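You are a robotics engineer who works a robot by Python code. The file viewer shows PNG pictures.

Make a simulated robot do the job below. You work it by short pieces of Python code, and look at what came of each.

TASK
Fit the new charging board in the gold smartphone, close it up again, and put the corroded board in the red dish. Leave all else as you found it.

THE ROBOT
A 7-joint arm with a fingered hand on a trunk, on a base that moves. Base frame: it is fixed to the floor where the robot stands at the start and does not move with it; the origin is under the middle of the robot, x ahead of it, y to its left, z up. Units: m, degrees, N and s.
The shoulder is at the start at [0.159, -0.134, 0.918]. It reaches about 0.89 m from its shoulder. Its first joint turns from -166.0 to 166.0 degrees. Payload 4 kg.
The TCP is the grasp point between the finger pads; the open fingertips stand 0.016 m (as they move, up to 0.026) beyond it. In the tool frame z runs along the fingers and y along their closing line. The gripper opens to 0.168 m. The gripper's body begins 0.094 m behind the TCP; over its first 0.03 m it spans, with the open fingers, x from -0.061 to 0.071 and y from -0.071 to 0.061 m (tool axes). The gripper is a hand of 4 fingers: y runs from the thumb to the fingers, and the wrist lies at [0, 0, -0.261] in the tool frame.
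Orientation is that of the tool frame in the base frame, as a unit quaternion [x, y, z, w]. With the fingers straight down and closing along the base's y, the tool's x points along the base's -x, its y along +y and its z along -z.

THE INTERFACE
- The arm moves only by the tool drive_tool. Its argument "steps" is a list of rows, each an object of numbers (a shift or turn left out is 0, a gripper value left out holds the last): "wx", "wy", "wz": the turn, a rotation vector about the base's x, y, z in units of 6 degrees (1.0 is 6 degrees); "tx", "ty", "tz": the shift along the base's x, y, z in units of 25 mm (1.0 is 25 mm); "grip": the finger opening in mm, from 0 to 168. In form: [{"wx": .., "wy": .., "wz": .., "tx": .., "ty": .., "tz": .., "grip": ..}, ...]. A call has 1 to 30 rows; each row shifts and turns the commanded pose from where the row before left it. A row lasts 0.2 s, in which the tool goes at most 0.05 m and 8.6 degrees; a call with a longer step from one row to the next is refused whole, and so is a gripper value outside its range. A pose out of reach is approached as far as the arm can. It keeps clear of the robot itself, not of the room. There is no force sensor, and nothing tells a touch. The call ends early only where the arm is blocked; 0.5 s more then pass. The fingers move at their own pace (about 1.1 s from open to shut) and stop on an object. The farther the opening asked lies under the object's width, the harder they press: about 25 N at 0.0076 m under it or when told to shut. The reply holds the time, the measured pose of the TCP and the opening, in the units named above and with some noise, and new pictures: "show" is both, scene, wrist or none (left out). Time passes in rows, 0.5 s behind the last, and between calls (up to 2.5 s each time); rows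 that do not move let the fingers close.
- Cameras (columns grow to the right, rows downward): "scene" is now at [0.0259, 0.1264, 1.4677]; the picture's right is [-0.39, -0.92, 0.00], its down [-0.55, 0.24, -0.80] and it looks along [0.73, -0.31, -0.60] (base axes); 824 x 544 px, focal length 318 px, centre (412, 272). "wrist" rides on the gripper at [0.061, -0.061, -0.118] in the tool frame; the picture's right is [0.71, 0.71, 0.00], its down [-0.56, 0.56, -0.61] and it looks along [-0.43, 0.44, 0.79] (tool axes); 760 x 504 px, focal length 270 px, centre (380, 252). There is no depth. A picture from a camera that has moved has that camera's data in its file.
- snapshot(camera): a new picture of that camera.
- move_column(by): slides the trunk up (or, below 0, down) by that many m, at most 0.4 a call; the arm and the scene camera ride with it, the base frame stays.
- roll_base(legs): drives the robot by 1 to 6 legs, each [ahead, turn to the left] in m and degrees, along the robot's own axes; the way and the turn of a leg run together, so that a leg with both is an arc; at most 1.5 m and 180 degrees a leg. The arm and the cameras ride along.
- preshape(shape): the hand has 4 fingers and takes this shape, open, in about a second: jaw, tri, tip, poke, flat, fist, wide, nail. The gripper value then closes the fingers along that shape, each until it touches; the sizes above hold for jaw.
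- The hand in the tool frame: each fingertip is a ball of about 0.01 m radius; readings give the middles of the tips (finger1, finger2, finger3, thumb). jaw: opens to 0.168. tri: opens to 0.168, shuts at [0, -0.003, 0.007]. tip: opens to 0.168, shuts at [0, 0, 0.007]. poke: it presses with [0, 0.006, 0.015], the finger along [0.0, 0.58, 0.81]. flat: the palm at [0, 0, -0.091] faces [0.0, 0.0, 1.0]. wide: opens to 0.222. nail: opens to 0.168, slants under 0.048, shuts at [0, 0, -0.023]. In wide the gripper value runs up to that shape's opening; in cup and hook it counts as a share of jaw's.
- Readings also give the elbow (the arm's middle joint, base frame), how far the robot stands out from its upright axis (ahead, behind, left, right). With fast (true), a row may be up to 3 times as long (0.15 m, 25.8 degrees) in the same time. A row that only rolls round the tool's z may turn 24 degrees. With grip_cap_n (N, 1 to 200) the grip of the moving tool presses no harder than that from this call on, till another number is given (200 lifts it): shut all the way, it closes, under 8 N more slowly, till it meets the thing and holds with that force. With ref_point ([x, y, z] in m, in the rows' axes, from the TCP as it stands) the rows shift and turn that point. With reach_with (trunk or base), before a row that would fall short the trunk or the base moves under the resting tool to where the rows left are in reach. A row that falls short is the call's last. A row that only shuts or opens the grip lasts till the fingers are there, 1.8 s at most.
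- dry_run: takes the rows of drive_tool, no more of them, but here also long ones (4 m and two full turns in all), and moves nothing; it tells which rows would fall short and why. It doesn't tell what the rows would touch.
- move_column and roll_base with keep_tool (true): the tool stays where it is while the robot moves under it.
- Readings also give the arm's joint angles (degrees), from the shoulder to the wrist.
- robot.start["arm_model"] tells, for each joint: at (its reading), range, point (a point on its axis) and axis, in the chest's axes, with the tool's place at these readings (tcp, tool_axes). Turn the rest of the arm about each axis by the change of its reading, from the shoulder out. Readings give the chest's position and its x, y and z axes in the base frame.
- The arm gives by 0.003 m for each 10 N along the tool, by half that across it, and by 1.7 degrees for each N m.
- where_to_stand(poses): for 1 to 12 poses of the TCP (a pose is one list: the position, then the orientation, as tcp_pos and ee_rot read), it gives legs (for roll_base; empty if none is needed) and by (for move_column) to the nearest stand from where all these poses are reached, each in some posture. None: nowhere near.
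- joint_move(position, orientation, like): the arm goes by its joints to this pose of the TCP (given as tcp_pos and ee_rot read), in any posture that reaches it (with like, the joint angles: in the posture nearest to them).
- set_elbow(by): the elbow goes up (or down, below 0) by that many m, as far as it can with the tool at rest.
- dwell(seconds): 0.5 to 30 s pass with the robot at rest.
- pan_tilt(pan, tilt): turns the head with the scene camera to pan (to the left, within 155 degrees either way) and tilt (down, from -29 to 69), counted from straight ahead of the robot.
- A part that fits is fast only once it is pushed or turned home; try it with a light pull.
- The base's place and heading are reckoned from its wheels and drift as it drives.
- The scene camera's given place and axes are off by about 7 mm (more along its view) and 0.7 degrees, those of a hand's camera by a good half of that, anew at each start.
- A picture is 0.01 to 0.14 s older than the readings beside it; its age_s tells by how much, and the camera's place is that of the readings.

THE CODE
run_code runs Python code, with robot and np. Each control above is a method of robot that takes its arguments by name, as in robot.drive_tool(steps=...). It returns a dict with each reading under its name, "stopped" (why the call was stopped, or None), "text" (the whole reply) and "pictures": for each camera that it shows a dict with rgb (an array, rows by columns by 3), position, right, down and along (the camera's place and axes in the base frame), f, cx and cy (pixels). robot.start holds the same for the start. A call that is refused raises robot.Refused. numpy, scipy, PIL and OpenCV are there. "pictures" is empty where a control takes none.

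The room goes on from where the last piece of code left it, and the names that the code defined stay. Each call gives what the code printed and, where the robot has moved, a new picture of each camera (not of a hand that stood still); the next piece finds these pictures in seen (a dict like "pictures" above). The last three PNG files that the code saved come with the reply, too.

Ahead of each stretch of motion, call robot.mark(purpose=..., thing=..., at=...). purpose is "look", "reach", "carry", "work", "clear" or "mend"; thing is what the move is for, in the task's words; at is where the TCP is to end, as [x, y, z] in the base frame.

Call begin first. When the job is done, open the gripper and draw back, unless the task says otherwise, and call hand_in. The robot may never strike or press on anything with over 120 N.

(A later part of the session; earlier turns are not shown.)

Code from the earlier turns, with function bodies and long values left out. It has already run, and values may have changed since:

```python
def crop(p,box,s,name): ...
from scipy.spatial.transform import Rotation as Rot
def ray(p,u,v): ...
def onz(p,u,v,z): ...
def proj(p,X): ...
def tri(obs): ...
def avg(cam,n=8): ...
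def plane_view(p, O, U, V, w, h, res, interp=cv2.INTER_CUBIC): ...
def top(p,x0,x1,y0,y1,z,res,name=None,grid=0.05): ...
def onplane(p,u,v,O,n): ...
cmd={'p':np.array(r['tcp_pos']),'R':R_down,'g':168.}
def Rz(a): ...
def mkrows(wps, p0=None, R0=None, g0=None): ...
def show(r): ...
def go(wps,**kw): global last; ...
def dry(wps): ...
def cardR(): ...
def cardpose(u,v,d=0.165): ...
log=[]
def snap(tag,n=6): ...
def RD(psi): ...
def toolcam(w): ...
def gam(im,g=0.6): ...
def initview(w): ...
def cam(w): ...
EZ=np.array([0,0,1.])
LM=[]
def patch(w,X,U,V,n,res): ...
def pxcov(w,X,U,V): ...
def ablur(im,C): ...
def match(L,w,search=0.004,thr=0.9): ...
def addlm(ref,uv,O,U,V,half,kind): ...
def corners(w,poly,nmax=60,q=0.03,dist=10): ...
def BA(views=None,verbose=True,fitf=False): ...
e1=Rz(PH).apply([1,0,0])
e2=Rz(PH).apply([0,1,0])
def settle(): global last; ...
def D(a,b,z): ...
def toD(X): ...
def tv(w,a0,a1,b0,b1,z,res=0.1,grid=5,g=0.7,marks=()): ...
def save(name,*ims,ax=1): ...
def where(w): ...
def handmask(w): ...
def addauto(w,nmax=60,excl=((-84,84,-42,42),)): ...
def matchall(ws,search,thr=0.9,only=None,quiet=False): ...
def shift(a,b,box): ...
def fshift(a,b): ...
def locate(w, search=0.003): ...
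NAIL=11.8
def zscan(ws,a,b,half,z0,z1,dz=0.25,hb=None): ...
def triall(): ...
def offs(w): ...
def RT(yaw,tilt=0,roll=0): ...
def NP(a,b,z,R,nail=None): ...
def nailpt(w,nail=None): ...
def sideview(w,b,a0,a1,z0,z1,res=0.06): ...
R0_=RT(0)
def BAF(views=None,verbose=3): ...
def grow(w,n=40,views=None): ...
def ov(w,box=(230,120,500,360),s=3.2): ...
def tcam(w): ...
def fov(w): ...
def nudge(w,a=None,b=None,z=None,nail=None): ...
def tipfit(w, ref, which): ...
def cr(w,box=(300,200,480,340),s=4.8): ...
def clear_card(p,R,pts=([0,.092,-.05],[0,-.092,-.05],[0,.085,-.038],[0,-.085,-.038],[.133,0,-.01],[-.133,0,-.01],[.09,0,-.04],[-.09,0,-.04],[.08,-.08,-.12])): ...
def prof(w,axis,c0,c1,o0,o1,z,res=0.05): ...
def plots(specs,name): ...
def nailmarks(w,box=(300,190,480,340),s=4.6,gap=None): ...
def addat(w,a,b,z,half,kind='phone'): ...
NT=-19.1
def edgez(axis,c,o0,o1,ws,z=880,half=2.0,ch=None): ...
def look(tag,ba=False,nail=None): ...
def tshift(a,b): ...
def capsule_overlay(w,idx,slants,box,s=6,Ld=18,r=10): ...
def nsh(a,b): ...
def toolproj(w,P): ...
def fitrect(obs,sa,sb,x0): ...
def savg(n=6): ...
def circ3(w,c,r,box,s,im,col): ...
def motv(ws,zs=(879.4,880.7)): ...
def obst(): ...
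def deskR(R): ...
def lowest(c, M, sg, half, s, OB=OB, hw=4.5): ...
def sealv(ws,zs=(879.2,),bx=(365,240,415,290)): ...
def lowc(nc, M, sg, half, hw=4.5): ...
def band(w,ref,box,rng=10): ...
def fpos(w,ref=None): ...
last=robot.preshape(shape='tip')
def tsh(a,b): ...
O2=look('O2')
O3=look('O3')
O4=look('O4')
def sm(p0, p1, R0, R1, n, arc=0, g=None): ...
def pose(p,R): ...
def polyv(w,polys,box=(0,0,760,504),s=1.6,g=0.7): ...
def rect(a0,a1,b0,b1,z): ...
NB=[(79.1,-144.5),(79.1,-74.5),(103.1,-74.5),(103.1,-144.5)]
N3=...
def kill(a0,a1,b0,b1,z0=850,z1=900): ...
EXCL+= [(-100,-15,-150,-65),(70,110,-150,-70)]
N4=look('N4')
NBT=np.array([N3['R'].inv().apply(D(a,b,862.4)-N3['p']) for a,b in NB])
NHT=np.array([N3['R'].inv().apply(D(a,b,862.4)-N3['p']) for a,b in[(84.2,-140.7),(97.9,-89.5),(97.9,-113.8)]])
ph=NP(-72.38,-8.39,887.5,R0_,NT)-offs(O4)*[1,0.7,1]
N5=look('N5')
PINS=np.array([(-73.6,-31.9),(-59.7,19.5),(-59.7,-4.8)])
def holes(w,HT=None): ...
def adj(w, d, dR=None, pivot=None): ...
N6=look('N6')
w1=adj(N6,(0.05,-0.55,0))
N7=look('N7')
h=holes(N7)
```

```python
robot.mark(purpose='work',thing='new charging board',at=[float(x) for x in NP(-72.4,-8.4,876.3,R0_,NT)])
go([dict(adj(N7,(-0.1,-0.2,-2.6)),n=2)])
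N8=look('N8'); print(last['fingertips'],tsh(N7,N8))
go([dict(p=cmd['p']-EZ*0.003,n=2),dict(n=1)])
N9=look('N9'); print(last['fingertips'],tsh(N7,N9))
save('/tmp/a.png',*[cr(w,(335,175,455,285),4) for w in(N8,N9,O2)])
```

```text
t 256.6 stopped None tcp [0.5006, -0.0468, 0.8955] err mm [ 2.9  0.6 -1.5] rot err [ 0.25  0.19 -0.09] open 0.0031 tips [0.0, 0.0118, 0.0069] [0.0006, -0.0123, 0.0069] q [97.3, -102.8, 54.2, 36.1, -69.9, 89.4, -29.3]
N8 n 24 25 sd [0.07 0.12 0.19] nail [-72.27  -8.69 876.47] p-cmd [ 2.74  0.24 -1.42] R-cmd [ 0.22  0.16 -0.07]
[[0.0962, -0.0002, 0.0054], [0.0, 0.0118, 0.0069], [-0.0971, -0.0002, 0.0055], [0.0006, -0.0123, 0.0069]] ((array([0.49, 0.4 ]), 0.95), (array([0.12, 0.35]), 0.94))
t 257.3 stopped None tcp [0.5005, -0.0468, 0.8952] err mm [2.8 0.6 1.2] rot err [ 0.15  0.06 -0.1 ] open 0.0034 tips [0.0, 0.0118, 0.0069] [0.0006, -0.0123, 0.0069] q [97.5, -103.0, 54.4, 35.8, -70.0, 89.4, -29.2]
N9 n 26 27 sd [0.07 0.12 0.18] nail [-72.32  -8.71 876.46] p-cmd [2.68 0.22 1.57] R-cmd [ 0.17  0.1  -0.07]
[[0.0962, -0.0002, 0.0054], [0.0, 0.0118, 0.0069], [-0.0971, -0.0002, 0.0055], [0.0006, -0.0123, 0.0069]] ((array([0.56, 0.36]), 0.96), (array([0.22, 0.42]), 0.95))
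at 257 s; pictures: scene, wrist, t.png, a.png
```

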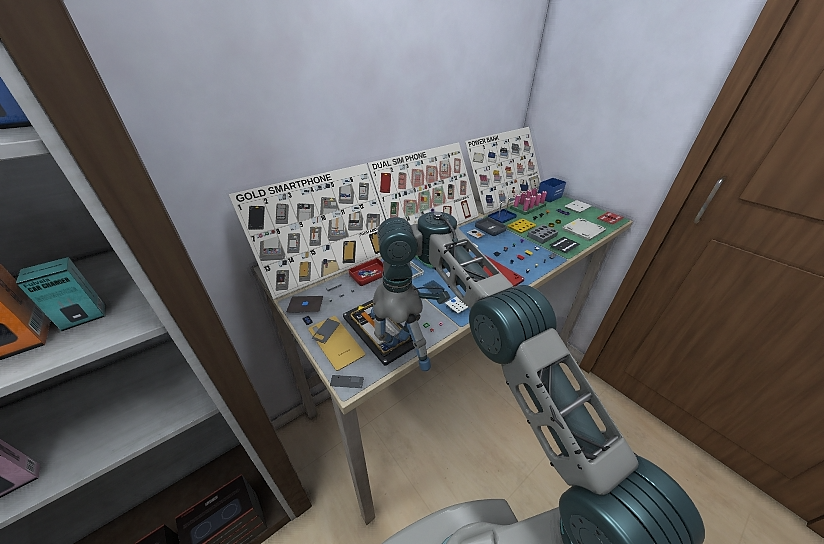

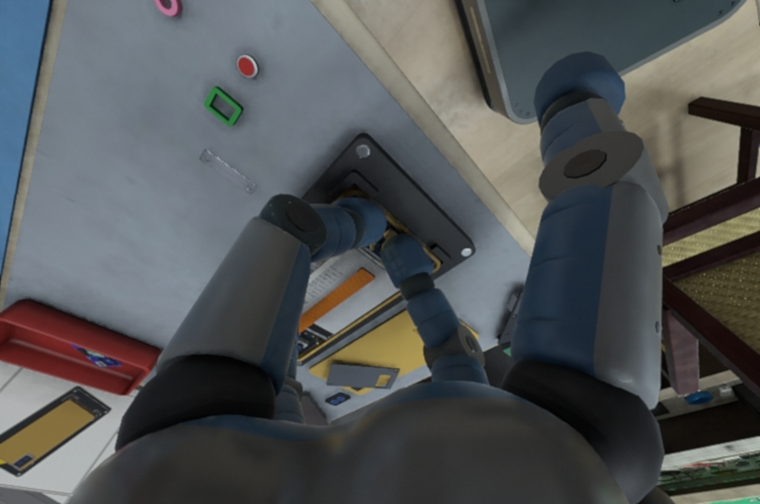

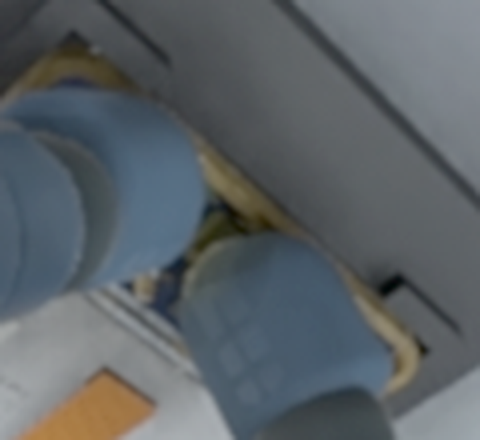

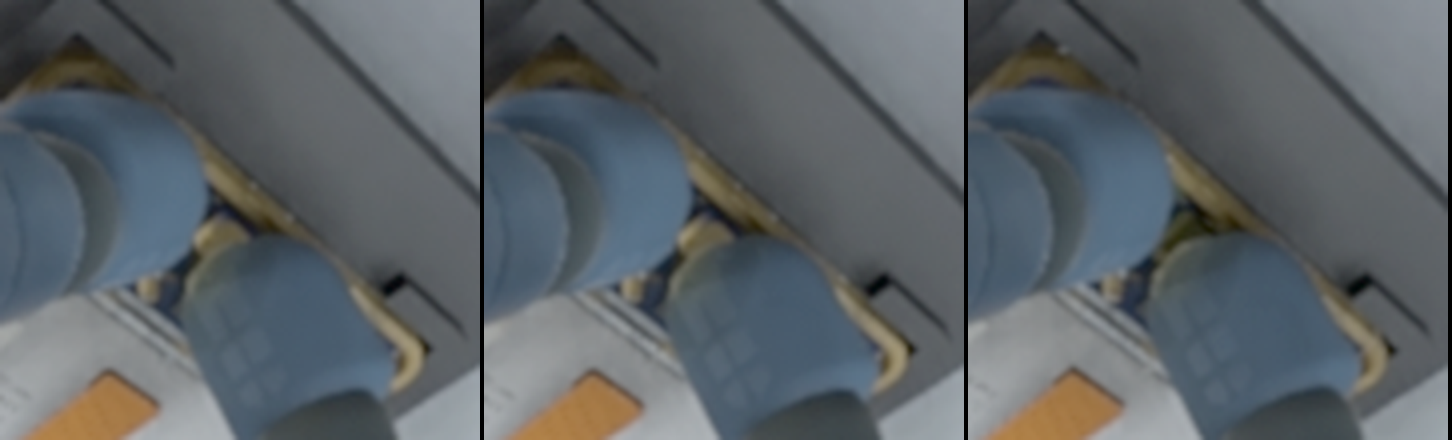

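```python
go([dict(p=cmd['p']+EZ*0.0046,n=2),dict(n=1)])
N10=look('N10'); print(tsh(N7,N10))
```

```text
t 258.3 stopped None tcp [0.5007, -0.0468, 0.896] err mm [ 3.   0.6 -2.6] rot err [0.12 0.29 0.02] open 0.0034 tips [0.0, 0.0118, 0.0069] [0.0006, -0.0123, 0.0069] q [97.0, -102.6, 53.9, 36.4, -69.8, 89.4, -29.4]
N10 n 23 25 sd [0.08 0.11 0.18] nail [-72.42  -8.77 877.46] p-cmd [ 2.67  0.16 -2.03] R-cmd [ 0.1   0.31 -0.06]
((array([0.53, 0.29]), 0.97), (array([0.25, 0.44]), 0.98))
at 258 s; pictures: scene, wrist
```

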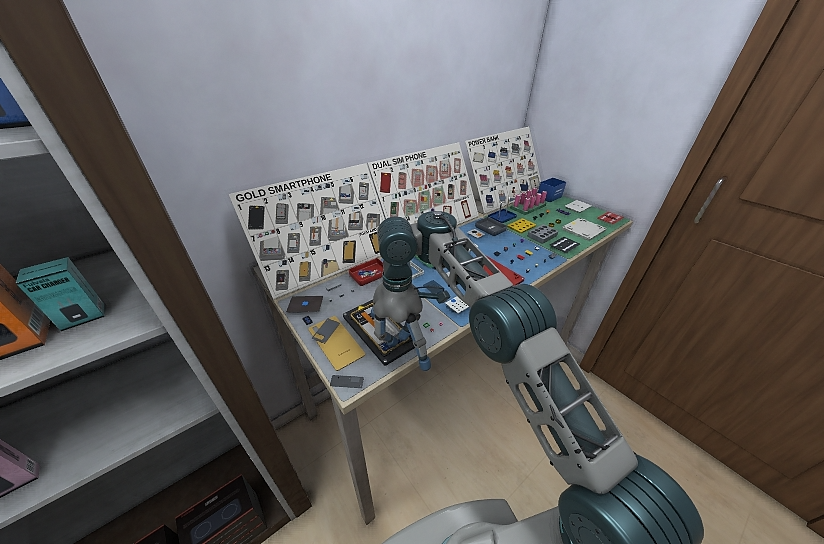

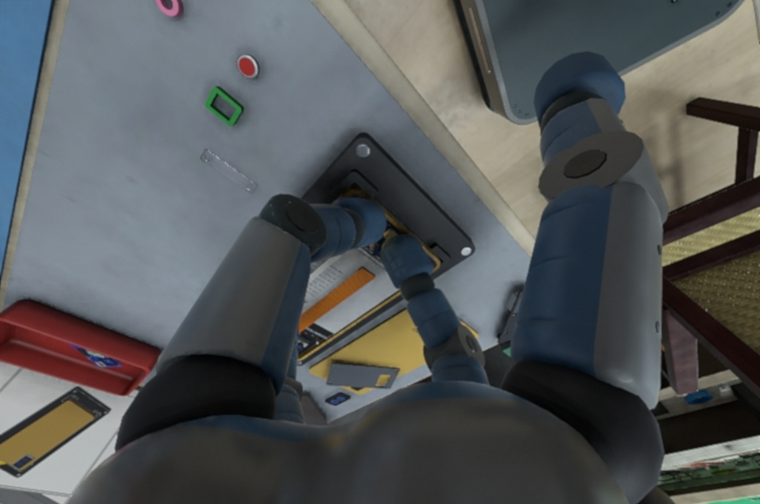

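```python
for box in[(384,218,397,232),(366,240,380,252),(455,243,478,260),(345,262,375,285)]:
    print(box,shift(N9,N10,box),shift(N9,N7,box),shift(N9,N8,box))
save('/tmp/a.png',*[cr(w,(360,205,410,265),9) for w in(N9,N10,N7)])
```

```text
(384, 218, 397, 232) (array([ 0.2, -0.4]), 0.99) (array([ 0.52, -0.86]), 0.93) (array([ 0.03, -0.06]), 1.0)
(366, 240, 380, 252) (array([ 0.12, -0.14]), 0.97) (array([ 0.34, -0.69]), 0.84) (array([ 0.06, -0.06]), 1.0)
(455, 243, 478, 260) (array([-0.37, -0.81]), 1.0) (array([-1.06, -2.48]), 0.99) (array([-0.15, -0.19]), 1.0)
(345, 262, 375, 285) (array([ 0.04, -0.6 ]), 0.98) (array([-0.3 , -2.27]), 0.97) (array([-0.06, -0.02]), 1.0)
at 258 s; pictures: t.png, a.png
```

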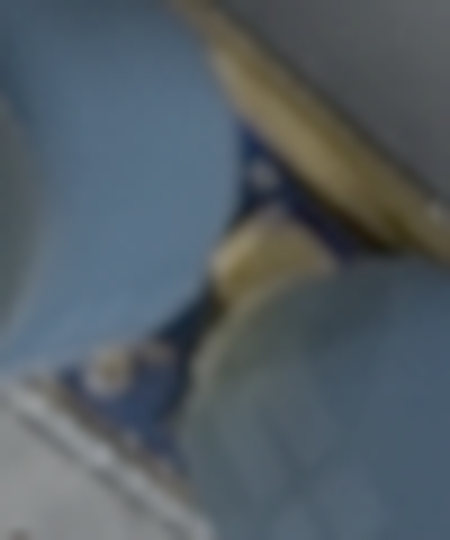

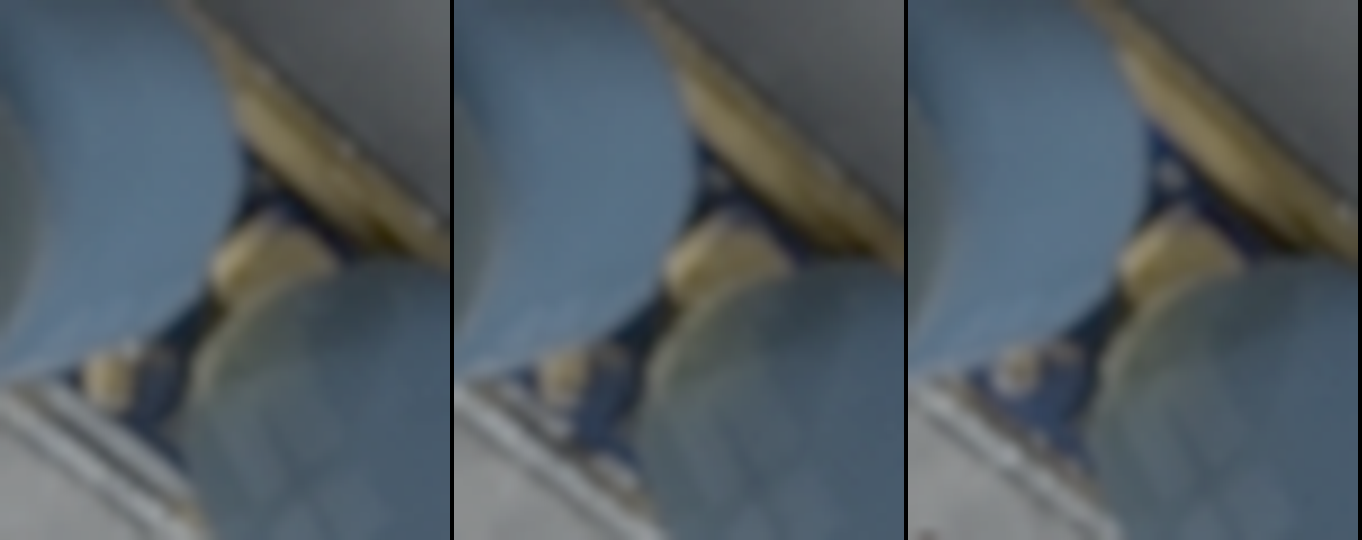

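```python
for w in log:
    if 'p' in w and 'cp' in w:
        nt=NT if w.get('shape')=='tip' else NAIL
        print(w['tag'],w.get('shape'),np.round(nailpt(w,nt),1),'dz',round((w['p']-w['cp'])[2]*1e3,2),'cz',round(w['cp'][2]*1e3,1),'op',round(w['opening']*1e3,1))
```

```text
.2] dz -0.75 cz 874.2 op 19.5
lens_up None [ 62.3  22.5 916.7] dz -1.23 cz 906.2 op 19.5
lens_up2 None [ 62.3  22.7 916.8] dz -1.18 cz 906.2 op 19.6
lens_low None [135.2  -0.7 877.4] dz -2.25 cz 867.8 op 19.6
lens_low1 None [135.2  -0.7 874.5] dz 0.9 cz 861.8 op 19.6
lens_edge None [140.4 131.1 868.8] dz -1.0 cz 858.1 op 19.6
lens_set None [140.1 130.2 863.3] dz -0.73 cz 852.3 op 19.7
lens_left None [139.2 131.9 907.3] dz -1.65 cz 897.3 op 31.7
back_hover None [ -0.   -0.6 927.9] dz -0.74 cz 916.8 op 64.0
back_low None [ -2.1  -0.1 898.8] dz -1.59 cz 888.6 op 60.9
back_grip None [ -0.4  -1.  895.9] dz -1.4 cz 885.5 op 53.2
back_low2 None [ -0.2  -0.7 902.6] dz -1.3 cz 892.1 op 86.1
back_grip2 None [ -1.1  -1.1 901.7] dz -1.39 cz 891.3 op 72.2
back_lift None [ -0.7  -0.2 909.8] dz -1.29 cz 899.3 op 72.1
back_low3 None [ -0.7  -0.5 901. ] dz -1.66 cz 890.9 op 86.1
back_grip3 None [ -0.8  -1.3 901.1] dz -1.65 cz 890.9 op 74.7
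back_lift2 None [ -0.9  -0.4 910.3] dz -2.38 cz 900.9 op 72.5
back_set None [ 32.6 110.5 892.5] dz -2.08 cz 882.8 op 72.1
back_set2 None [ 32.7 110.4 892. ] dz 1.2 cz 879.0 op 72.1
back_left None [ 33.3 110.4 927.3] dz -3.51 cz 919.0 op 88.9
inside0 None [ -8.2  19.1 924.2] dz -1.37 cz 913.8 op 167.5
sheet_hover None [ -8.7   2.3 885.7] dz -1.78 cz 875.7 op 13.7
sheet_d1 None [ -8.2   2.8 882.3] dz -1.46 cz 871.9 op 13.4
sheet_d2 None [ -8.3   2.4 880.2] dz -1.05 cz 869.4 op 13.4
sheet_grip None [ -7.8   3.6 880.8] dz -0.39 cz 869.4 op 0.1
sheet_up None [ -8.    2.1 893. ] dz -2.16 cz 883.4 op 0.1
sheet_d3 None [ -7.9   1.9 879.2] dz -1.51 cz 868.9 op 10.3
sheet_grip2 None [ -7.1   2.5 879.2] dz -1.46 cz 868.9 op 3.5
sheet_up2 None [ -8.2   1.4 900.7] dz -2.03 cz 890.9 op 2.9
sheet_over None [201.5 115.5 875.2] dz -2.26 cz 865.7 op 2.4
sheet_set None [198.9 112.  869.2] dz -2.17 cz 859.6 op 2.5
sheet_left None [199.  112.7 904.2] dz -2.16 cz 894.6 op 35.8
top_hover None [ 57.   -1.7 901. ] dz -0.76 cz 890.0 op 36.0
top_d1 None [ 56.1  -0.5 882.3] dz -1.83 cz 872.4 op 32.3
top_d2 None [ 57.   -1.2 879.8] dz -1.55 cz 869.5 op 32.3
top_d3 None [ 57.   -1.2 879.3] dz -1.23 cz 868.7 op 32.3
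top_grip None [ 56.9  -1.1 879.1] dz -1.47 cz 868.7 op 28.9
top_up None [ 57.   -1.2 901.1] dz -1.44 cz 890.7 op 28.7
top_over None [ 73.7 107.6 871.6] dz -1.81 cz 861.6 op 28.8
top_set None [ 74.  108.5 866. ] dz -0.56 cz 854.8 op 29.4
top_left None [ 73.9 108.7 903.4] dz -1.23 cz 892.8 op 36.9
spk_hover None [-66.    0.8 897.9] dz -1.64 cz 887.7 op 20.1
spk_d1 None [-66.3  -1.3 885.3] dz 0.48 cz 873.0 op 20.1
spk_d2 None [-65.5  -1.9 878.6] dz -0.36 cz 867.2 op 20.2
spk_grip None [-67.3  -2.1 880.6] dz 0.37 cz 868.4 op 13.8
spk_up None [-67.   -2.1 899.8] dz -2.35 cz 890.4 op 12.7
spk_over None [-85.6 135.8 867.1] dz -1.95 cz 857.2 op 12.8
spk_set None [-85.1 135.6 864. ] dz 1.3 cz 850.9 op 14.5
spk_left None [-84.4 137.1 897. ] dz -1.68 cz 886.9 op 26.2
bay0 None [-50.6  -5.3 902.3] dz -1.7 cz 892.2 op 43.1
bay1 None [-59.3   6.3 923.4] dz -0.92 cz 912.5 op 25.2
brk_d1 tip [-59.6   8.5 883.1] dz -0.7 cz 902.9 op 22.2
brk_d2 tip [-60.    7.8 879.4] dz -0.54 cz 899.1 op 21.0
G4 tip [-60.    7.8 879.1] dz -0.9 cz 899.1 op 13.6
G5 tip [-60.    8.1 886.9] dz -1.11 cz 907.1 op 13.6
G6 tip [-59.4   7.  878.8] dz -0.34 cz 898.3 op 20.4
G7 tip [-60.3   7.8 877.3] dz -0.14 cz 896.5 op 20.4
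G8 tip [-60.3   7.6 877.3] dz -0.07 cz 896.5 op 12.6
G9 tip [-60.4   7.5 888.6] dz -0.82 cz 908.5 op 12.1
G10 tip [-29.5 -91.8 862.6] dz -1.54 cz 883.3 op 12.0
G11 tip [-29.3 -91.8 860.8] dz -1.18 cz 881.1 op 22.6
G12 tip [-29.5 -91.4 894.9] dz -2.06 cz 916.1 op 22.7
F0 tip [ -8.7   8.1 890.3] dz -0.71 cz 910.1 op 97.8
F1 tip [ -7.7   7.6 877.6] dz 0.01 cz 896.7 op 97.7
F2 tip [ -7.3   7.5 877.1] dz -0.48 cz 896.7 op 82.5
F3 tip [ -7.4   7.4 877. ] dz -0.63 cz 896.7 op 82.5
F4 tip [ -7.1   7.7 888.2] dz -0.4 cz 907.7 op 83.0
F5 tip [ 10.8   7.9 878.9] dz -0.1 cz 898.1 op 83.0
F6 tip [ 10.9   7.7 878.4] dz -0.64 cz 898.1 op 92.9
X0 tip [ -8.7 -30.2 887. ] dz -0.39 cz 906.5 op 93.3
X1 tip [ -8.3 -30.6 876.6] dz -0.41 cz 896.1 op 93.2
X2 tip [ -8.4 -30.6 876.6] dz -0.45 cz 896.1 op 81.1
X3 tip [ -7.9 -31.2 885.6] dz -0.4 cz 905.1 op 80.5
X4 tip [  9.5 -14.3 878.2] dz -0.3 cz 897.6 op 80.5
X5 tip [  9.6 -13.8 897. ] dz -1.51 cz 917.6 op 90.8
Y0 nail [-70.5  -0.3 885.1] dz -1.47 cz 875.1 op 9.7
Y1 nail [-68.8  -0.3 878.7] dz -0.53 cz 867.7 op 9.8
Y2 nail [-70.5   0.2 877.2] dz -0.62 cz 866.3 op 10.4
Y3 nail [-70.7   0.2 877.7] dz -0.19 cz 866.3 op 5.5
Y4 nail [-71.1   0.1 889.5] dz -1.35 cz 879.3 op 0.1
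Y5 nail [-71.1   0.1 889.5] dz -1.35 cz 879.3 op 0.1
Y6 nail [ -57.5 -110.7  866.1] dz -0.64 cz 855.5 op 0.1
Y7 nail [-60.7 -49.3 906.7] dz -2.08 cz 897.3 op 13.6
Y8 nail [-76.  -32.2 890. ] dz -1.24 cz 879.7 op 13.6
Y9 nail [-75.  -33.9 880.4] dz -1.28 cz 870.1 op 13.7
Y10 nail [-74.6 -33.9 880.3] dz -1.31 cz 870.1 op 5.9
Y11 nail [-75.3 -33.8 887.3] dz -2.39 cz 878.1 op 5.7
Y12 nail [ -60.2 -106.4  862.2] dz -0.79 cz 851.5 op 5.9
Y13 nail [ -60.9 -107.4  891.6] dz -1.43 cz 881.5 op 10.9
M0 nail [-68.2  25.8 884.5] dz -2.38 cz 875.5 op 6.1
M1 nail [-70.1  24.8 877.2] dz -1.43 cz 867.2 op 6.0
M2 nail [-69.2  24.3 876.7] dz -1.11 cz 866.4 op 6.1
M3 nail [-69.2  23.7 876.8] dz -0.99 cz 866.4 op 1.9
M4 nail [-69.3  23.9 882.2] dz -2.57 cz 873.4 op 1.4
M5 nail [ -81.1 -106.3  861.2] dz -2.71 cz 852.5 op 1.2
M6 nail [-65.9  17.9 897.1] dz -1.75 cz 887.3 op 6.7
M7 nail [-68.9  25.2 878.2] dz -0.74 cz 867.5 op 7.0
M8 nail [-69.5  20.7 876.5] dz -0.45 cz 865.5 op 7.5
M9 nail [-69.7  20.4 876.3] dz -0.74 cz 865.5 op 5.1
M10 nail [-69.5  24.1 876.7] dz -1.4 cz 866.6 op 5.8
M11 nail [-69.7  23.3 876.5] dz -1.57 cz 866.6 op 0.9
M12 nail [-70.3  23.4 879.7] dz -2.91 cz 871.1 op 0.5
M13 nail [-70.3  24.  879.8] dz -2.8 cz 871.1 op 6.8
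M14 nail [-69.8  24.4 877.5] dz -1.5 cz 867.5 op 7.3
M15 nail [-70.4  22.8 877.4] dz -1.6 cz 867.5 op 0.0
M16 nail [-69.8  25.1 884.7] dz -2.8 cz 876.0 op 0.0
M17 nail [-68.8  25.  882.3] dz -2.14 cz 873.1 op 6.0
M18 nail [-69.8  25.2 877.4] dz -0.43 cz 866.5 op 6.5
M19 nail [-68.8  24.6 876.7] dz 0.45 cz 864.9 op 6.7
M20 nail [-68.9  24.2 875.9] dz -0.37 cz 864.9 op 2.1
M21 nail [-68.5  25.3 882.3] dz -3.4 cz 874.4 op 1.2
M22 nail [ -83.  -106.6  863.5] dz -2.14 cz 854.3 op 0.4
M23 nail [ -83.2 -106.3  862.4] dz -1.41 cz 852.5 op 0.5
M24 nail [-77.2 -99.3 891.3] dz -1.14 cz 880.9 op 6.4
Z0 nail [-69.3 -17.9 883.9] dz -2.73 cz 875.1 op 6.4
Z1 nail [-70.8 -16.2 878. ] dz -1.05 cz 867.6 op 6.9
Z2 nail [-70.7 -16.9 878.1] dz 0.37 cz 866.2 op 7.8
Z3 nail [-70.2 -17.7 877.5] dz -0.19 cz 866.2 op 1.1
Z4 nail [-70.6 -18.2 882.4] dz -3.78 cz 874.7 op 0.0
Z5 nail [-70.4 -18.1 878.7] dz -1.13 cz 868.3 op 4.4
Z6 nail [-70.  -17.1 877.2] dz 0.97 cz 864.7 op 5.3
Z7 nail [-70.  -16.5 876.8] dz 0.63 cz 864.7 op 0.9
Z8 nail [-70.7 -17.6 879.8] dz -2.59 cz 870.9 op 0.0
Z9 nail [-70.8 -17.4 887.2] dz -3.04 cz 878.7 op 0.0
Z10 nail [ -78.3 -137.9  863.2] dz -2.23 cz 853.9 op 0.1
Z11 nail [ -76.8 -125.8  894.3] dz -2.33 cz 885.1 op 7.0
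O0 tip [-72.3  -7.2 884.1] dz -2.71 cz 905.9 op 12.0
O1 tip [-72.5  -7.8 875.2] dz -2.04 cz 896.4 op 10.5
O2 tip [-72.6  -8.1 876.4] dz -0.86 cz 896.4 op 2.2
O3 tip [-72.6  -8.2 879.4] dz -2.85 cz 901.4 op 2.6
O4 tip [-72.5  -7.1 896.3] dz -1.99 cz 917.4 op 2.6
O5 tip [ 206.9 -108.1  893.2] dz -3.84 cz 915.8 op 2.6
O6 tip [ 207.  -106.4  875.2] dz -3.01 cz 896.9 op 2.6
N0 tip [  89.3 -118.3  895. ] dz -1.99 cz 916.1 op 11.9
N1 tip [  86.9 -116.6  865.1] dz -2.45 cz 886.7 op 11.9
N2 tip [  85.7 -117.1  862.2] dz -2.46 cz 883.8 op 11.9
N3 tip [  85.3 -117.3  863.3] dz -1.35 cz 883.8 op 3.1
N4 tip [  84.7 -116.8  891.1] dz -1.57 cz 911.8 op 3.1
N5 tip [-72.2 -10.2 889.5] dz -0.0 cz 908.6 op 3.1
N6 tip [-72.4  -7.9 883.8] dz -0.67 cz 903.6 op 3.1
N7 tip [-72.2  -8.2 878.4] dz -2.12 cz 899.6 op 3.1
N8 tip [-72.3  -8.7 876.5] dz -1.42 cz 897.0 op 3.1
N9 tip [-72.3  -8.7 876.5] dz 1.57 cz 894.0 op 3.4
N10 tip [-72.4  -8.8 877.5] dz -2.03 cz 898.6 op 3.4
at 258 s; pictures: none, as the robot has not moved
```

```python
pz=cmd['p'].copy()   # nail 877.46 here, seat 876.46
robot.mark(purpose='work',thing='new charging board',at=[float(x) for x in NP(-72.4,-8.4,876.3,R0_,NT)])
pz=pz+e2*0.0002
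go([dict(p=pz+EZ*0.005,n=2),dict(n=1),dict(p=pz-EZ*0.001,n=3),dict(p=pz-EZ*0.0085,n=3),dict(n=1)])
N11=look('N11'); print(last['fingertips'],tsh(N7,N11))
for box in[(384,218,397,232),(366,240,380,252),(455,243,478,260),(345,262,375,285)]: print(box,shift(N9,N11,box))
save('/tmp/a.png',*[cr(w,(360,205,410,265),9) for w in(N9,N11)])
```

```text
t 260.4 stopped None tcp [0.5003, -0.0457, 0.8931] err mm [2.6 1.5 3. ] rot err [ 0.07 -0.18 -0.21] open 0.0037 tips [0.0, 0.0118, 0.0069] [0.0006, -0.0123, 0.0069] q [97.7, -103.3, 54.8, 35.2, -70.2, 89.5, -28.9]
N11 n 26 29 sd [0.07 0.12 0.18] nail [-72.11  -8.18 875.68] p-cmd [2.73 0.62 4.69] R-cmd [ 0.11 -0.12 -0.19]
[[0.0962, -0.0002, 0.0054], [0.0, 0.0118, 0.0069], [-0.0971, -0.0002, 0.0055], [0.0006, -0.0123, 0.0069]] ((array([0.56, 0.24]), 0.96), (array([0.26, 0.63]), 0.94))
(384, 218, 397, 232) (array([-0.17,  0.14]), 0.99)
(366, 240, 380, 252) (array([-0.31,  0.1 ]), 0.98)
(455, 243, 478, 260) (array([0.42, 0.1 ]), 1.0)
(345, 262, 375, 285) (array([-0.22,  0.12]), 0.99)
at 260 s; pictures: scene, wrist, t.png, a.png
```

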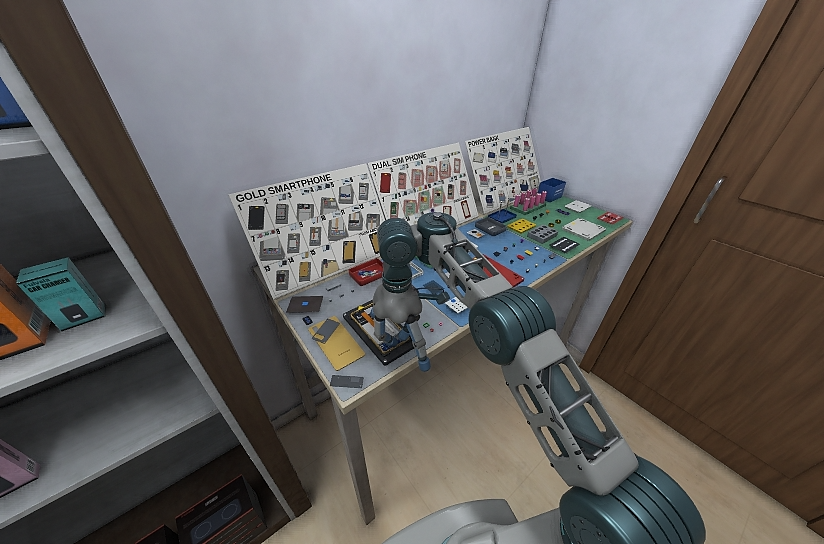

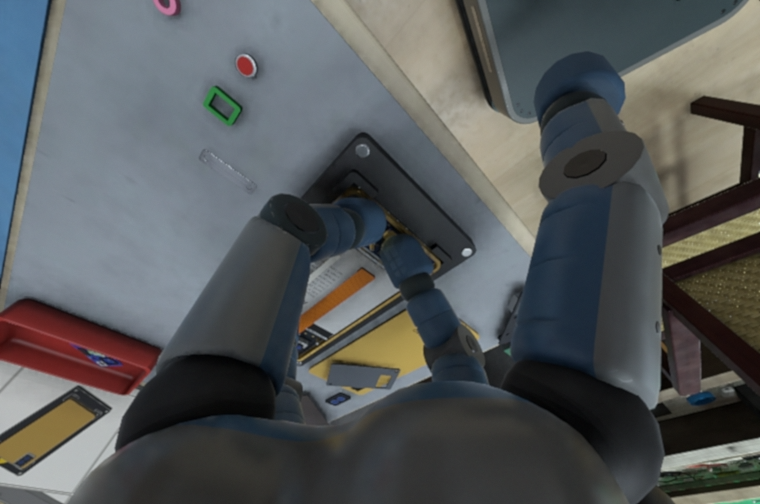

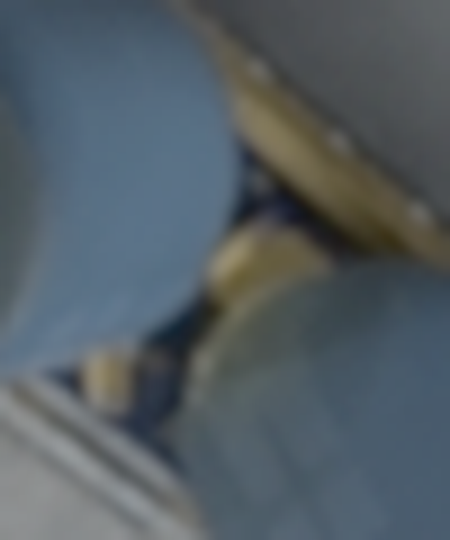

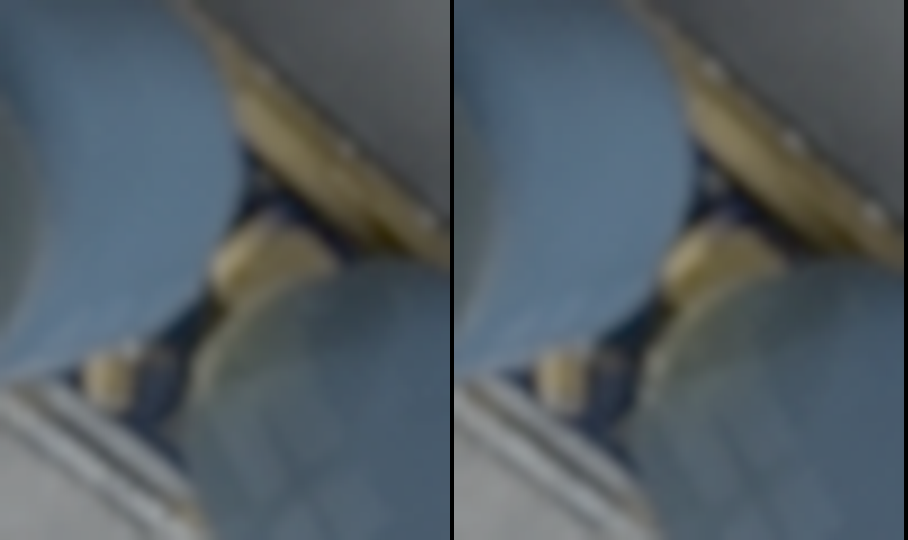

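```python
go([dict(p=cmd['p']+EZ*0.006,n=2),dict(n=3)],grip_cap_n=1)
N12=look('N12'); print(last['fingertips'])
go([dict(p=cmd['p']+EZ*0.0035,n=3)])
N13=look('N13'); print(last['fingertips'],tsh(N12,N13))
for box in[(384,218,397,232),(366,240,380,252),(455,243,478,260),(345,262,375,285)]: print(box,shift(N12,N13,box))
save('/tmp/a.png',*[cr(w,(360,205,410,265),9) for w in(N11,N12,N13)])
```

```text
t 261.9 stopped None tcp [0.4998, -0.0459, 0.8946] err mm [ 2.1  1.3 -1.5] rot err [ 0.15  0.06 -0.1 ] open 0.0041 tips [0.0, 0.0118, 0.0069] [0.0006, -0.0123, 0.0069] q [97.3, -103.0, 54.3, 35.9, -70.0, 89.5, -29.0]
N12 n 22 24 sd [0.08 0.12 0.19] nail [-72.32  -7.43 875.74] p-cmd [ 2.42  1.29 -1.25] R-cmd [ 0.1   0.15 -0.17]
[[0.1175, -0.0003, -0.0077], [0.0, 0.0118, 0.0069], [-0.1181, 0.0006, -0.0076], [0.0006, -0.0123, 0.0069]]
t 263.0 stopped None tcp [0.4988, -0.0463, 0.8974] err mm [ 1.1  0.9 -2.2] rot err [ 0.14  0.17 -0.09] open 0.0045 tips [0.0, 0.0118, 0.0069] [0.0006, -0.0123, 0.0069] q [96.7, -102.4, 53.6, 36.8, -69.8, 89.5, -29.2]
N13 n 25 29 sd [0.07 0.12 0.18] nail [-72.37  -7.93 878.77] p-cmd [ 2.55  0.81 -1.71] R-cmd [ 0.07  0.3  -0.06]
[[0.1215, 0.0003, -0.0099], [0.0, 0.0118, 0.0069], [-0.12, 0.0, -0.0084], [0.0006, -0.0123, 0.0069]] ((array([-0.35, -0.01]), 0.97), (array([ 0.04, -0.12]), 0.91))
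(384, 218, 397, 232) (array([ 1.14, -0.49]), 0.92)
(366, 240, 380, 252) (array([ 0.42, -0.21]), 0.82)
(455, 243, 478, 260) (array([-1.02, -2.35]), 1.0)
(345, 262, 375, 285) (array([ 0.11, -2.58]), 0.97)
at 263 s; pictures: scene, wrist, t.png, a.png
```

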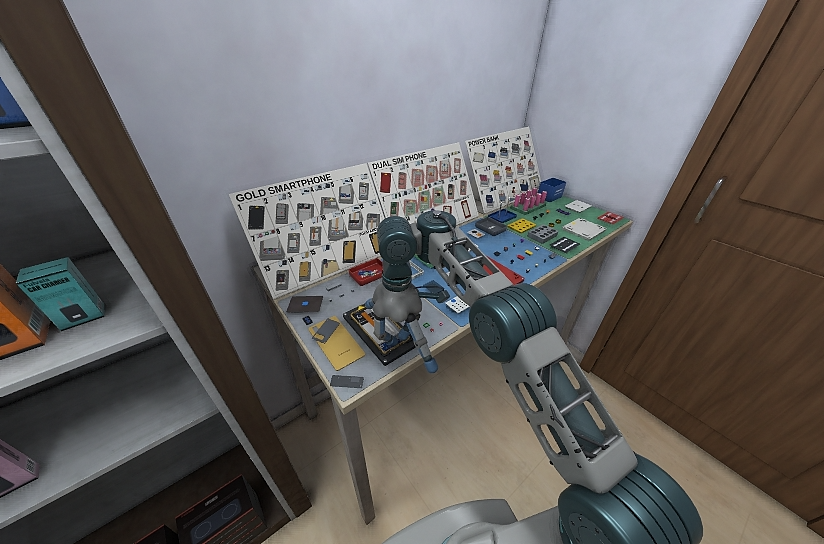

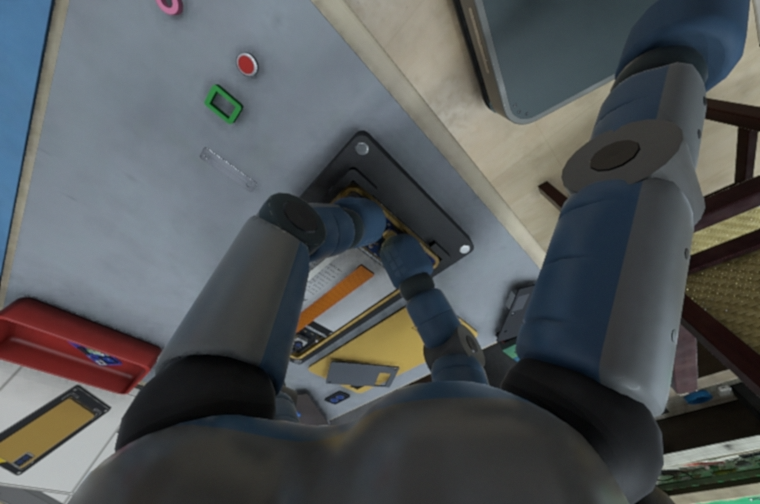

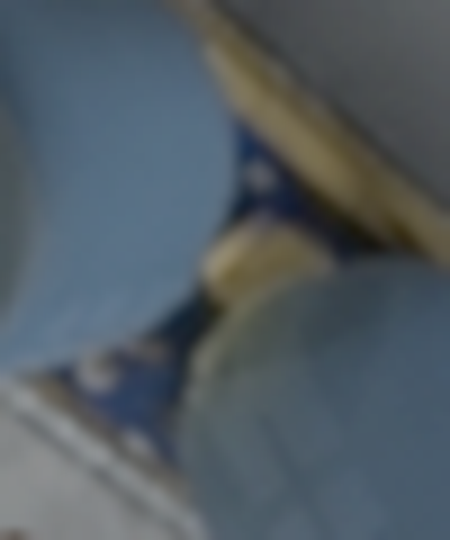

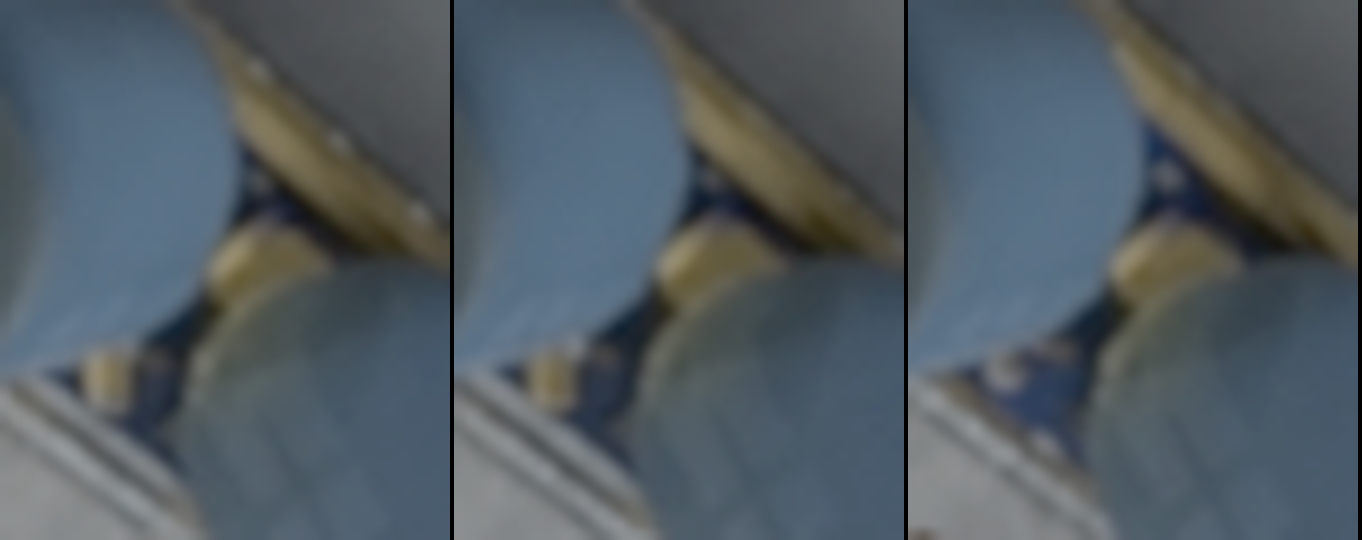

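```python
pz=cmd['p'].copy()-e2*0.0002
go([dict(p=pz-EZ*0.003,n=2),dict(p=pz-EZ*0.007,n=2),dict(n=1),dict(p=pz-EZ*0.003,n=1)],grip_cap_n=5)
robot.mark(purpose='clear',thing='new charging board',at=[float(x) for x in pz+EZ*0.035])
go([dict(p=pz-EZ*0.0025,g=11.5,n=1),dict(p=pz-EZ*0.002,n=2),dict(p=pz+EZ*0.005,n=2),dict(p=pz+EZ*0.034-e2*0.004,n=2)])
N14=look('N14')
save('/tmp/a.png',tv(N14,-86,-48,-42,42,875.4,0.07,5,marks=[(-73.6,-31.9),(-59.7,19.5),(-59.7,-4.8),(-71,24.5),(-72.7,-18.4),(-72.35,-0.45)]))
save('/tmp/b.png',cr(N14,(320,140,470,270),7))
```

```text
t 264.7 stopped None tcp [0.5011, -0.0464, 0.8945] err mm [ 3.4  1.  -2.1] rot err [ 0.25  0.19 -0.09] open 0.0046 tips [0.0, 0.0118, 0.0069] [0.0006, -0.0123, 0.0069] q [97.3, -102.8, 54.2, 36.1, -70.2, 89.3, -29.0]
t 267.0 stopped None tcp [0.5004, -0.0499, 0.9318] err mm [ 1.7  1.4 -1.8] rot err [ 0.25  0.19 -0.09] open 0.0128 tips [-0.0001, 0.0152, 0.0078] [-0.0005, -0.0156, 0.0065] q [89.8, -95.6, 44.6, 45.8, -67.3, 89.4, -31.6]
N14 n 53 58 sd [0.08 0.12 0.21] nail [-73.04 -11.44 913.35] p-cmd [ 1.71  1.26 -1.13] R-cmd [ 0.18  0.24 -0.15]
at 267 s; pictures: scene, wrist, a.png, t.png, b.png
```

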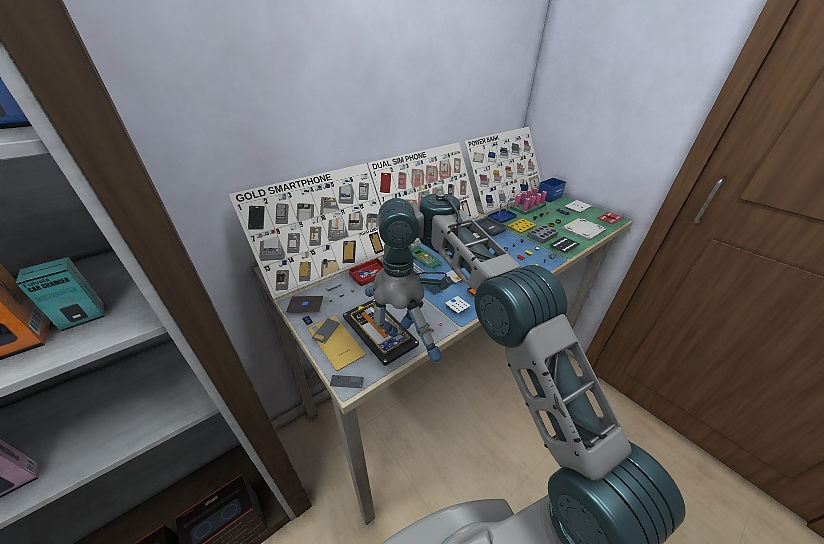

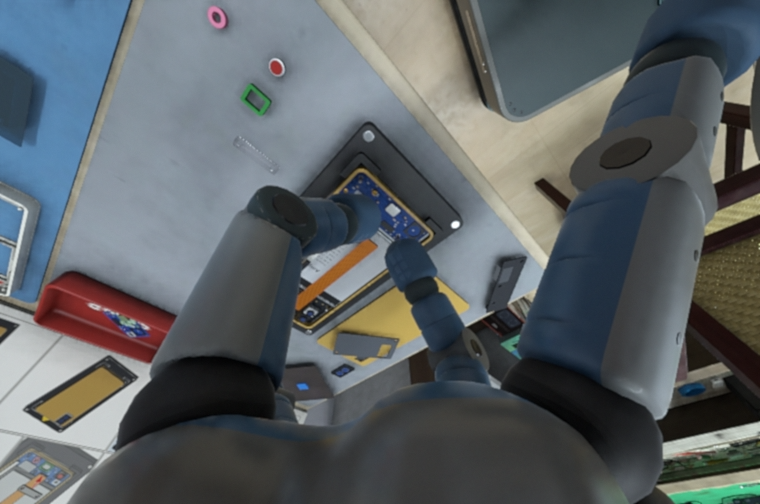

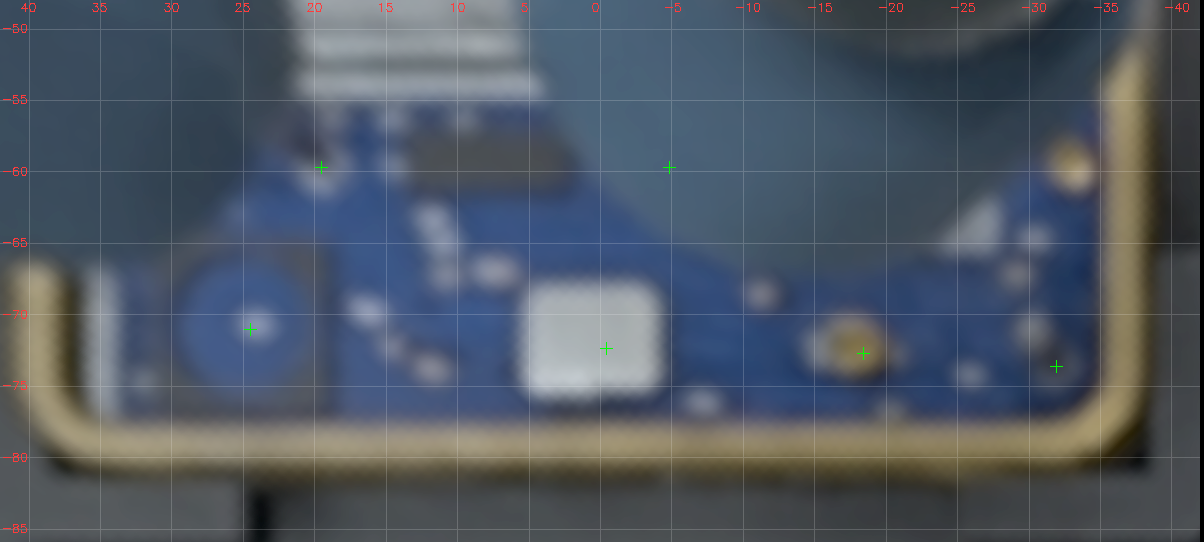

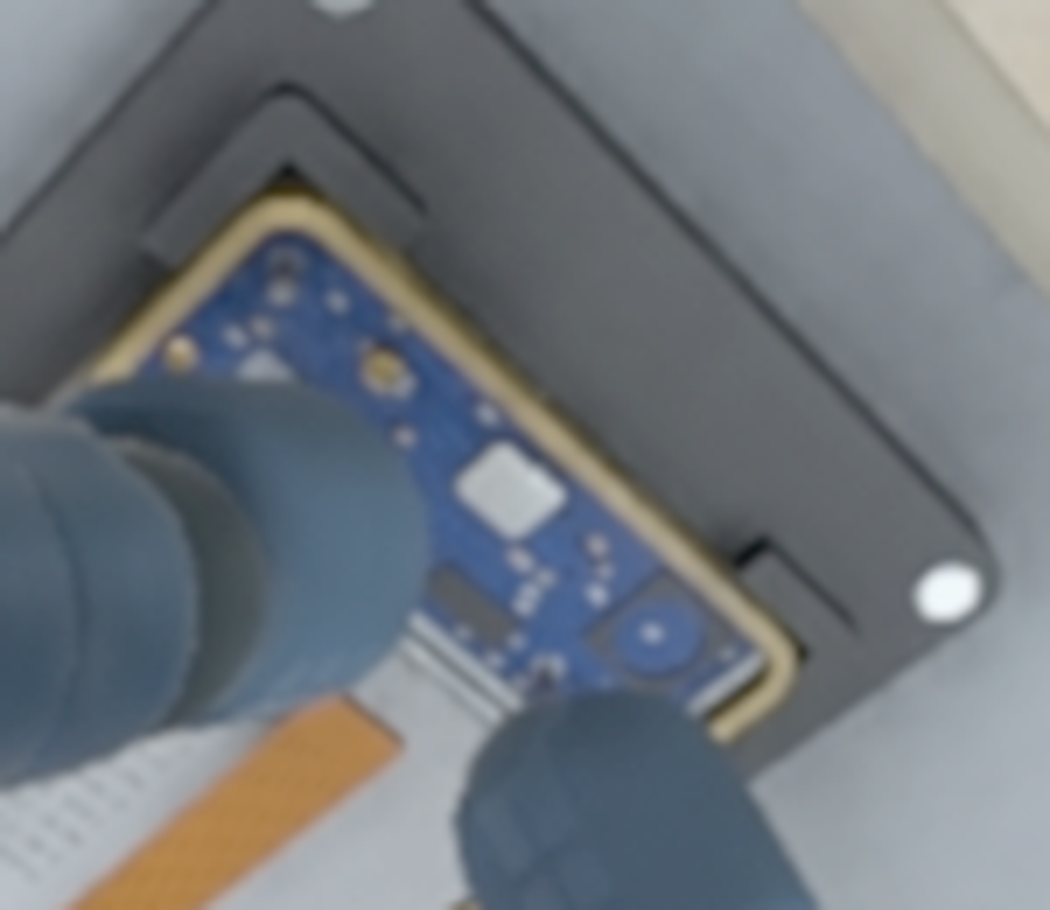

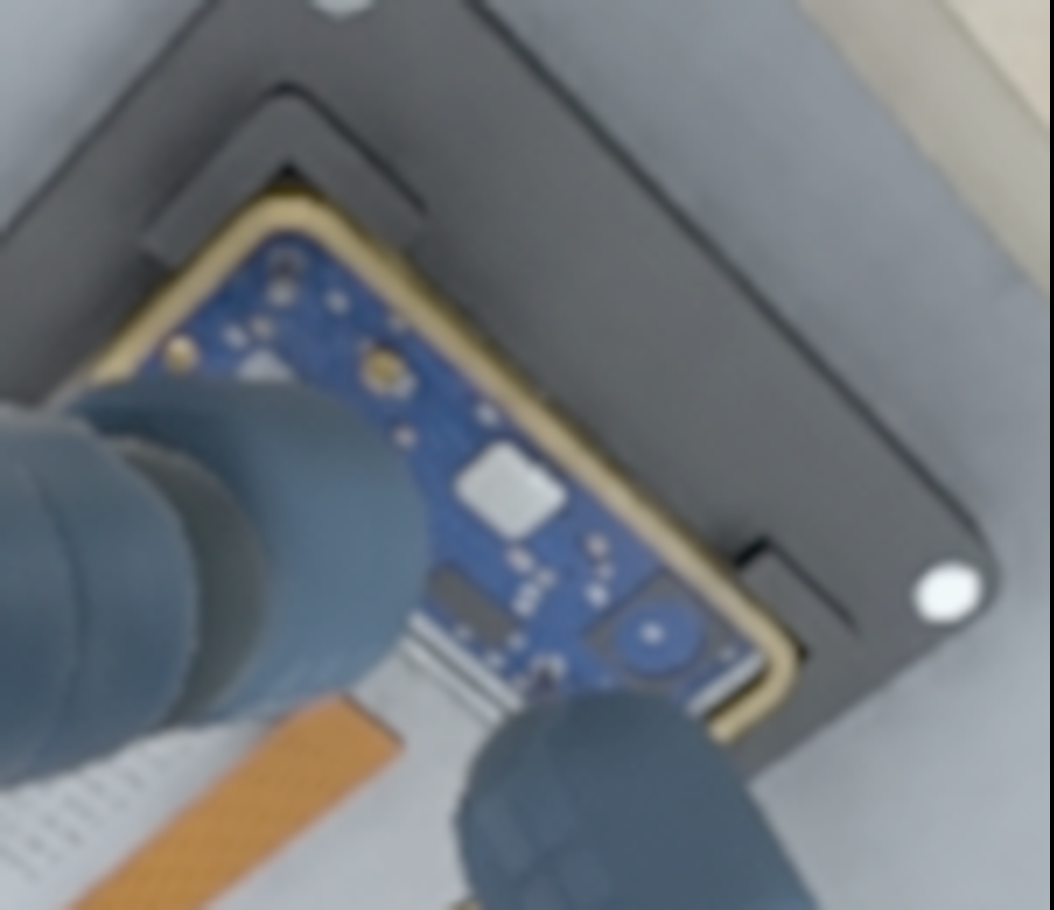

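```python
def tvs(ws,c,h,z,res=0.06,grid=5,g=0.7): return [tv(w,c[0]-h,c[0]+h,c[1]-h,c[1]+h,z,res,grid,g,marks=[c]) for w in ws]
LT={w['tag']:w for w in log}
ws=[N14,N5,N4,LT['Z11']]
rowsim=[]
for c,z in(((-80.7,-138),864.9),((-83.9,-105.6),865.2),((-61.3,-106.1),865.3)):
    rowsim.append(np.concatenate(tvs(ws,c,10,z),1))
save('/tmp/a.png',*rowsim,ax=0)
```

```text
at 267 s; pictures: a.png
```

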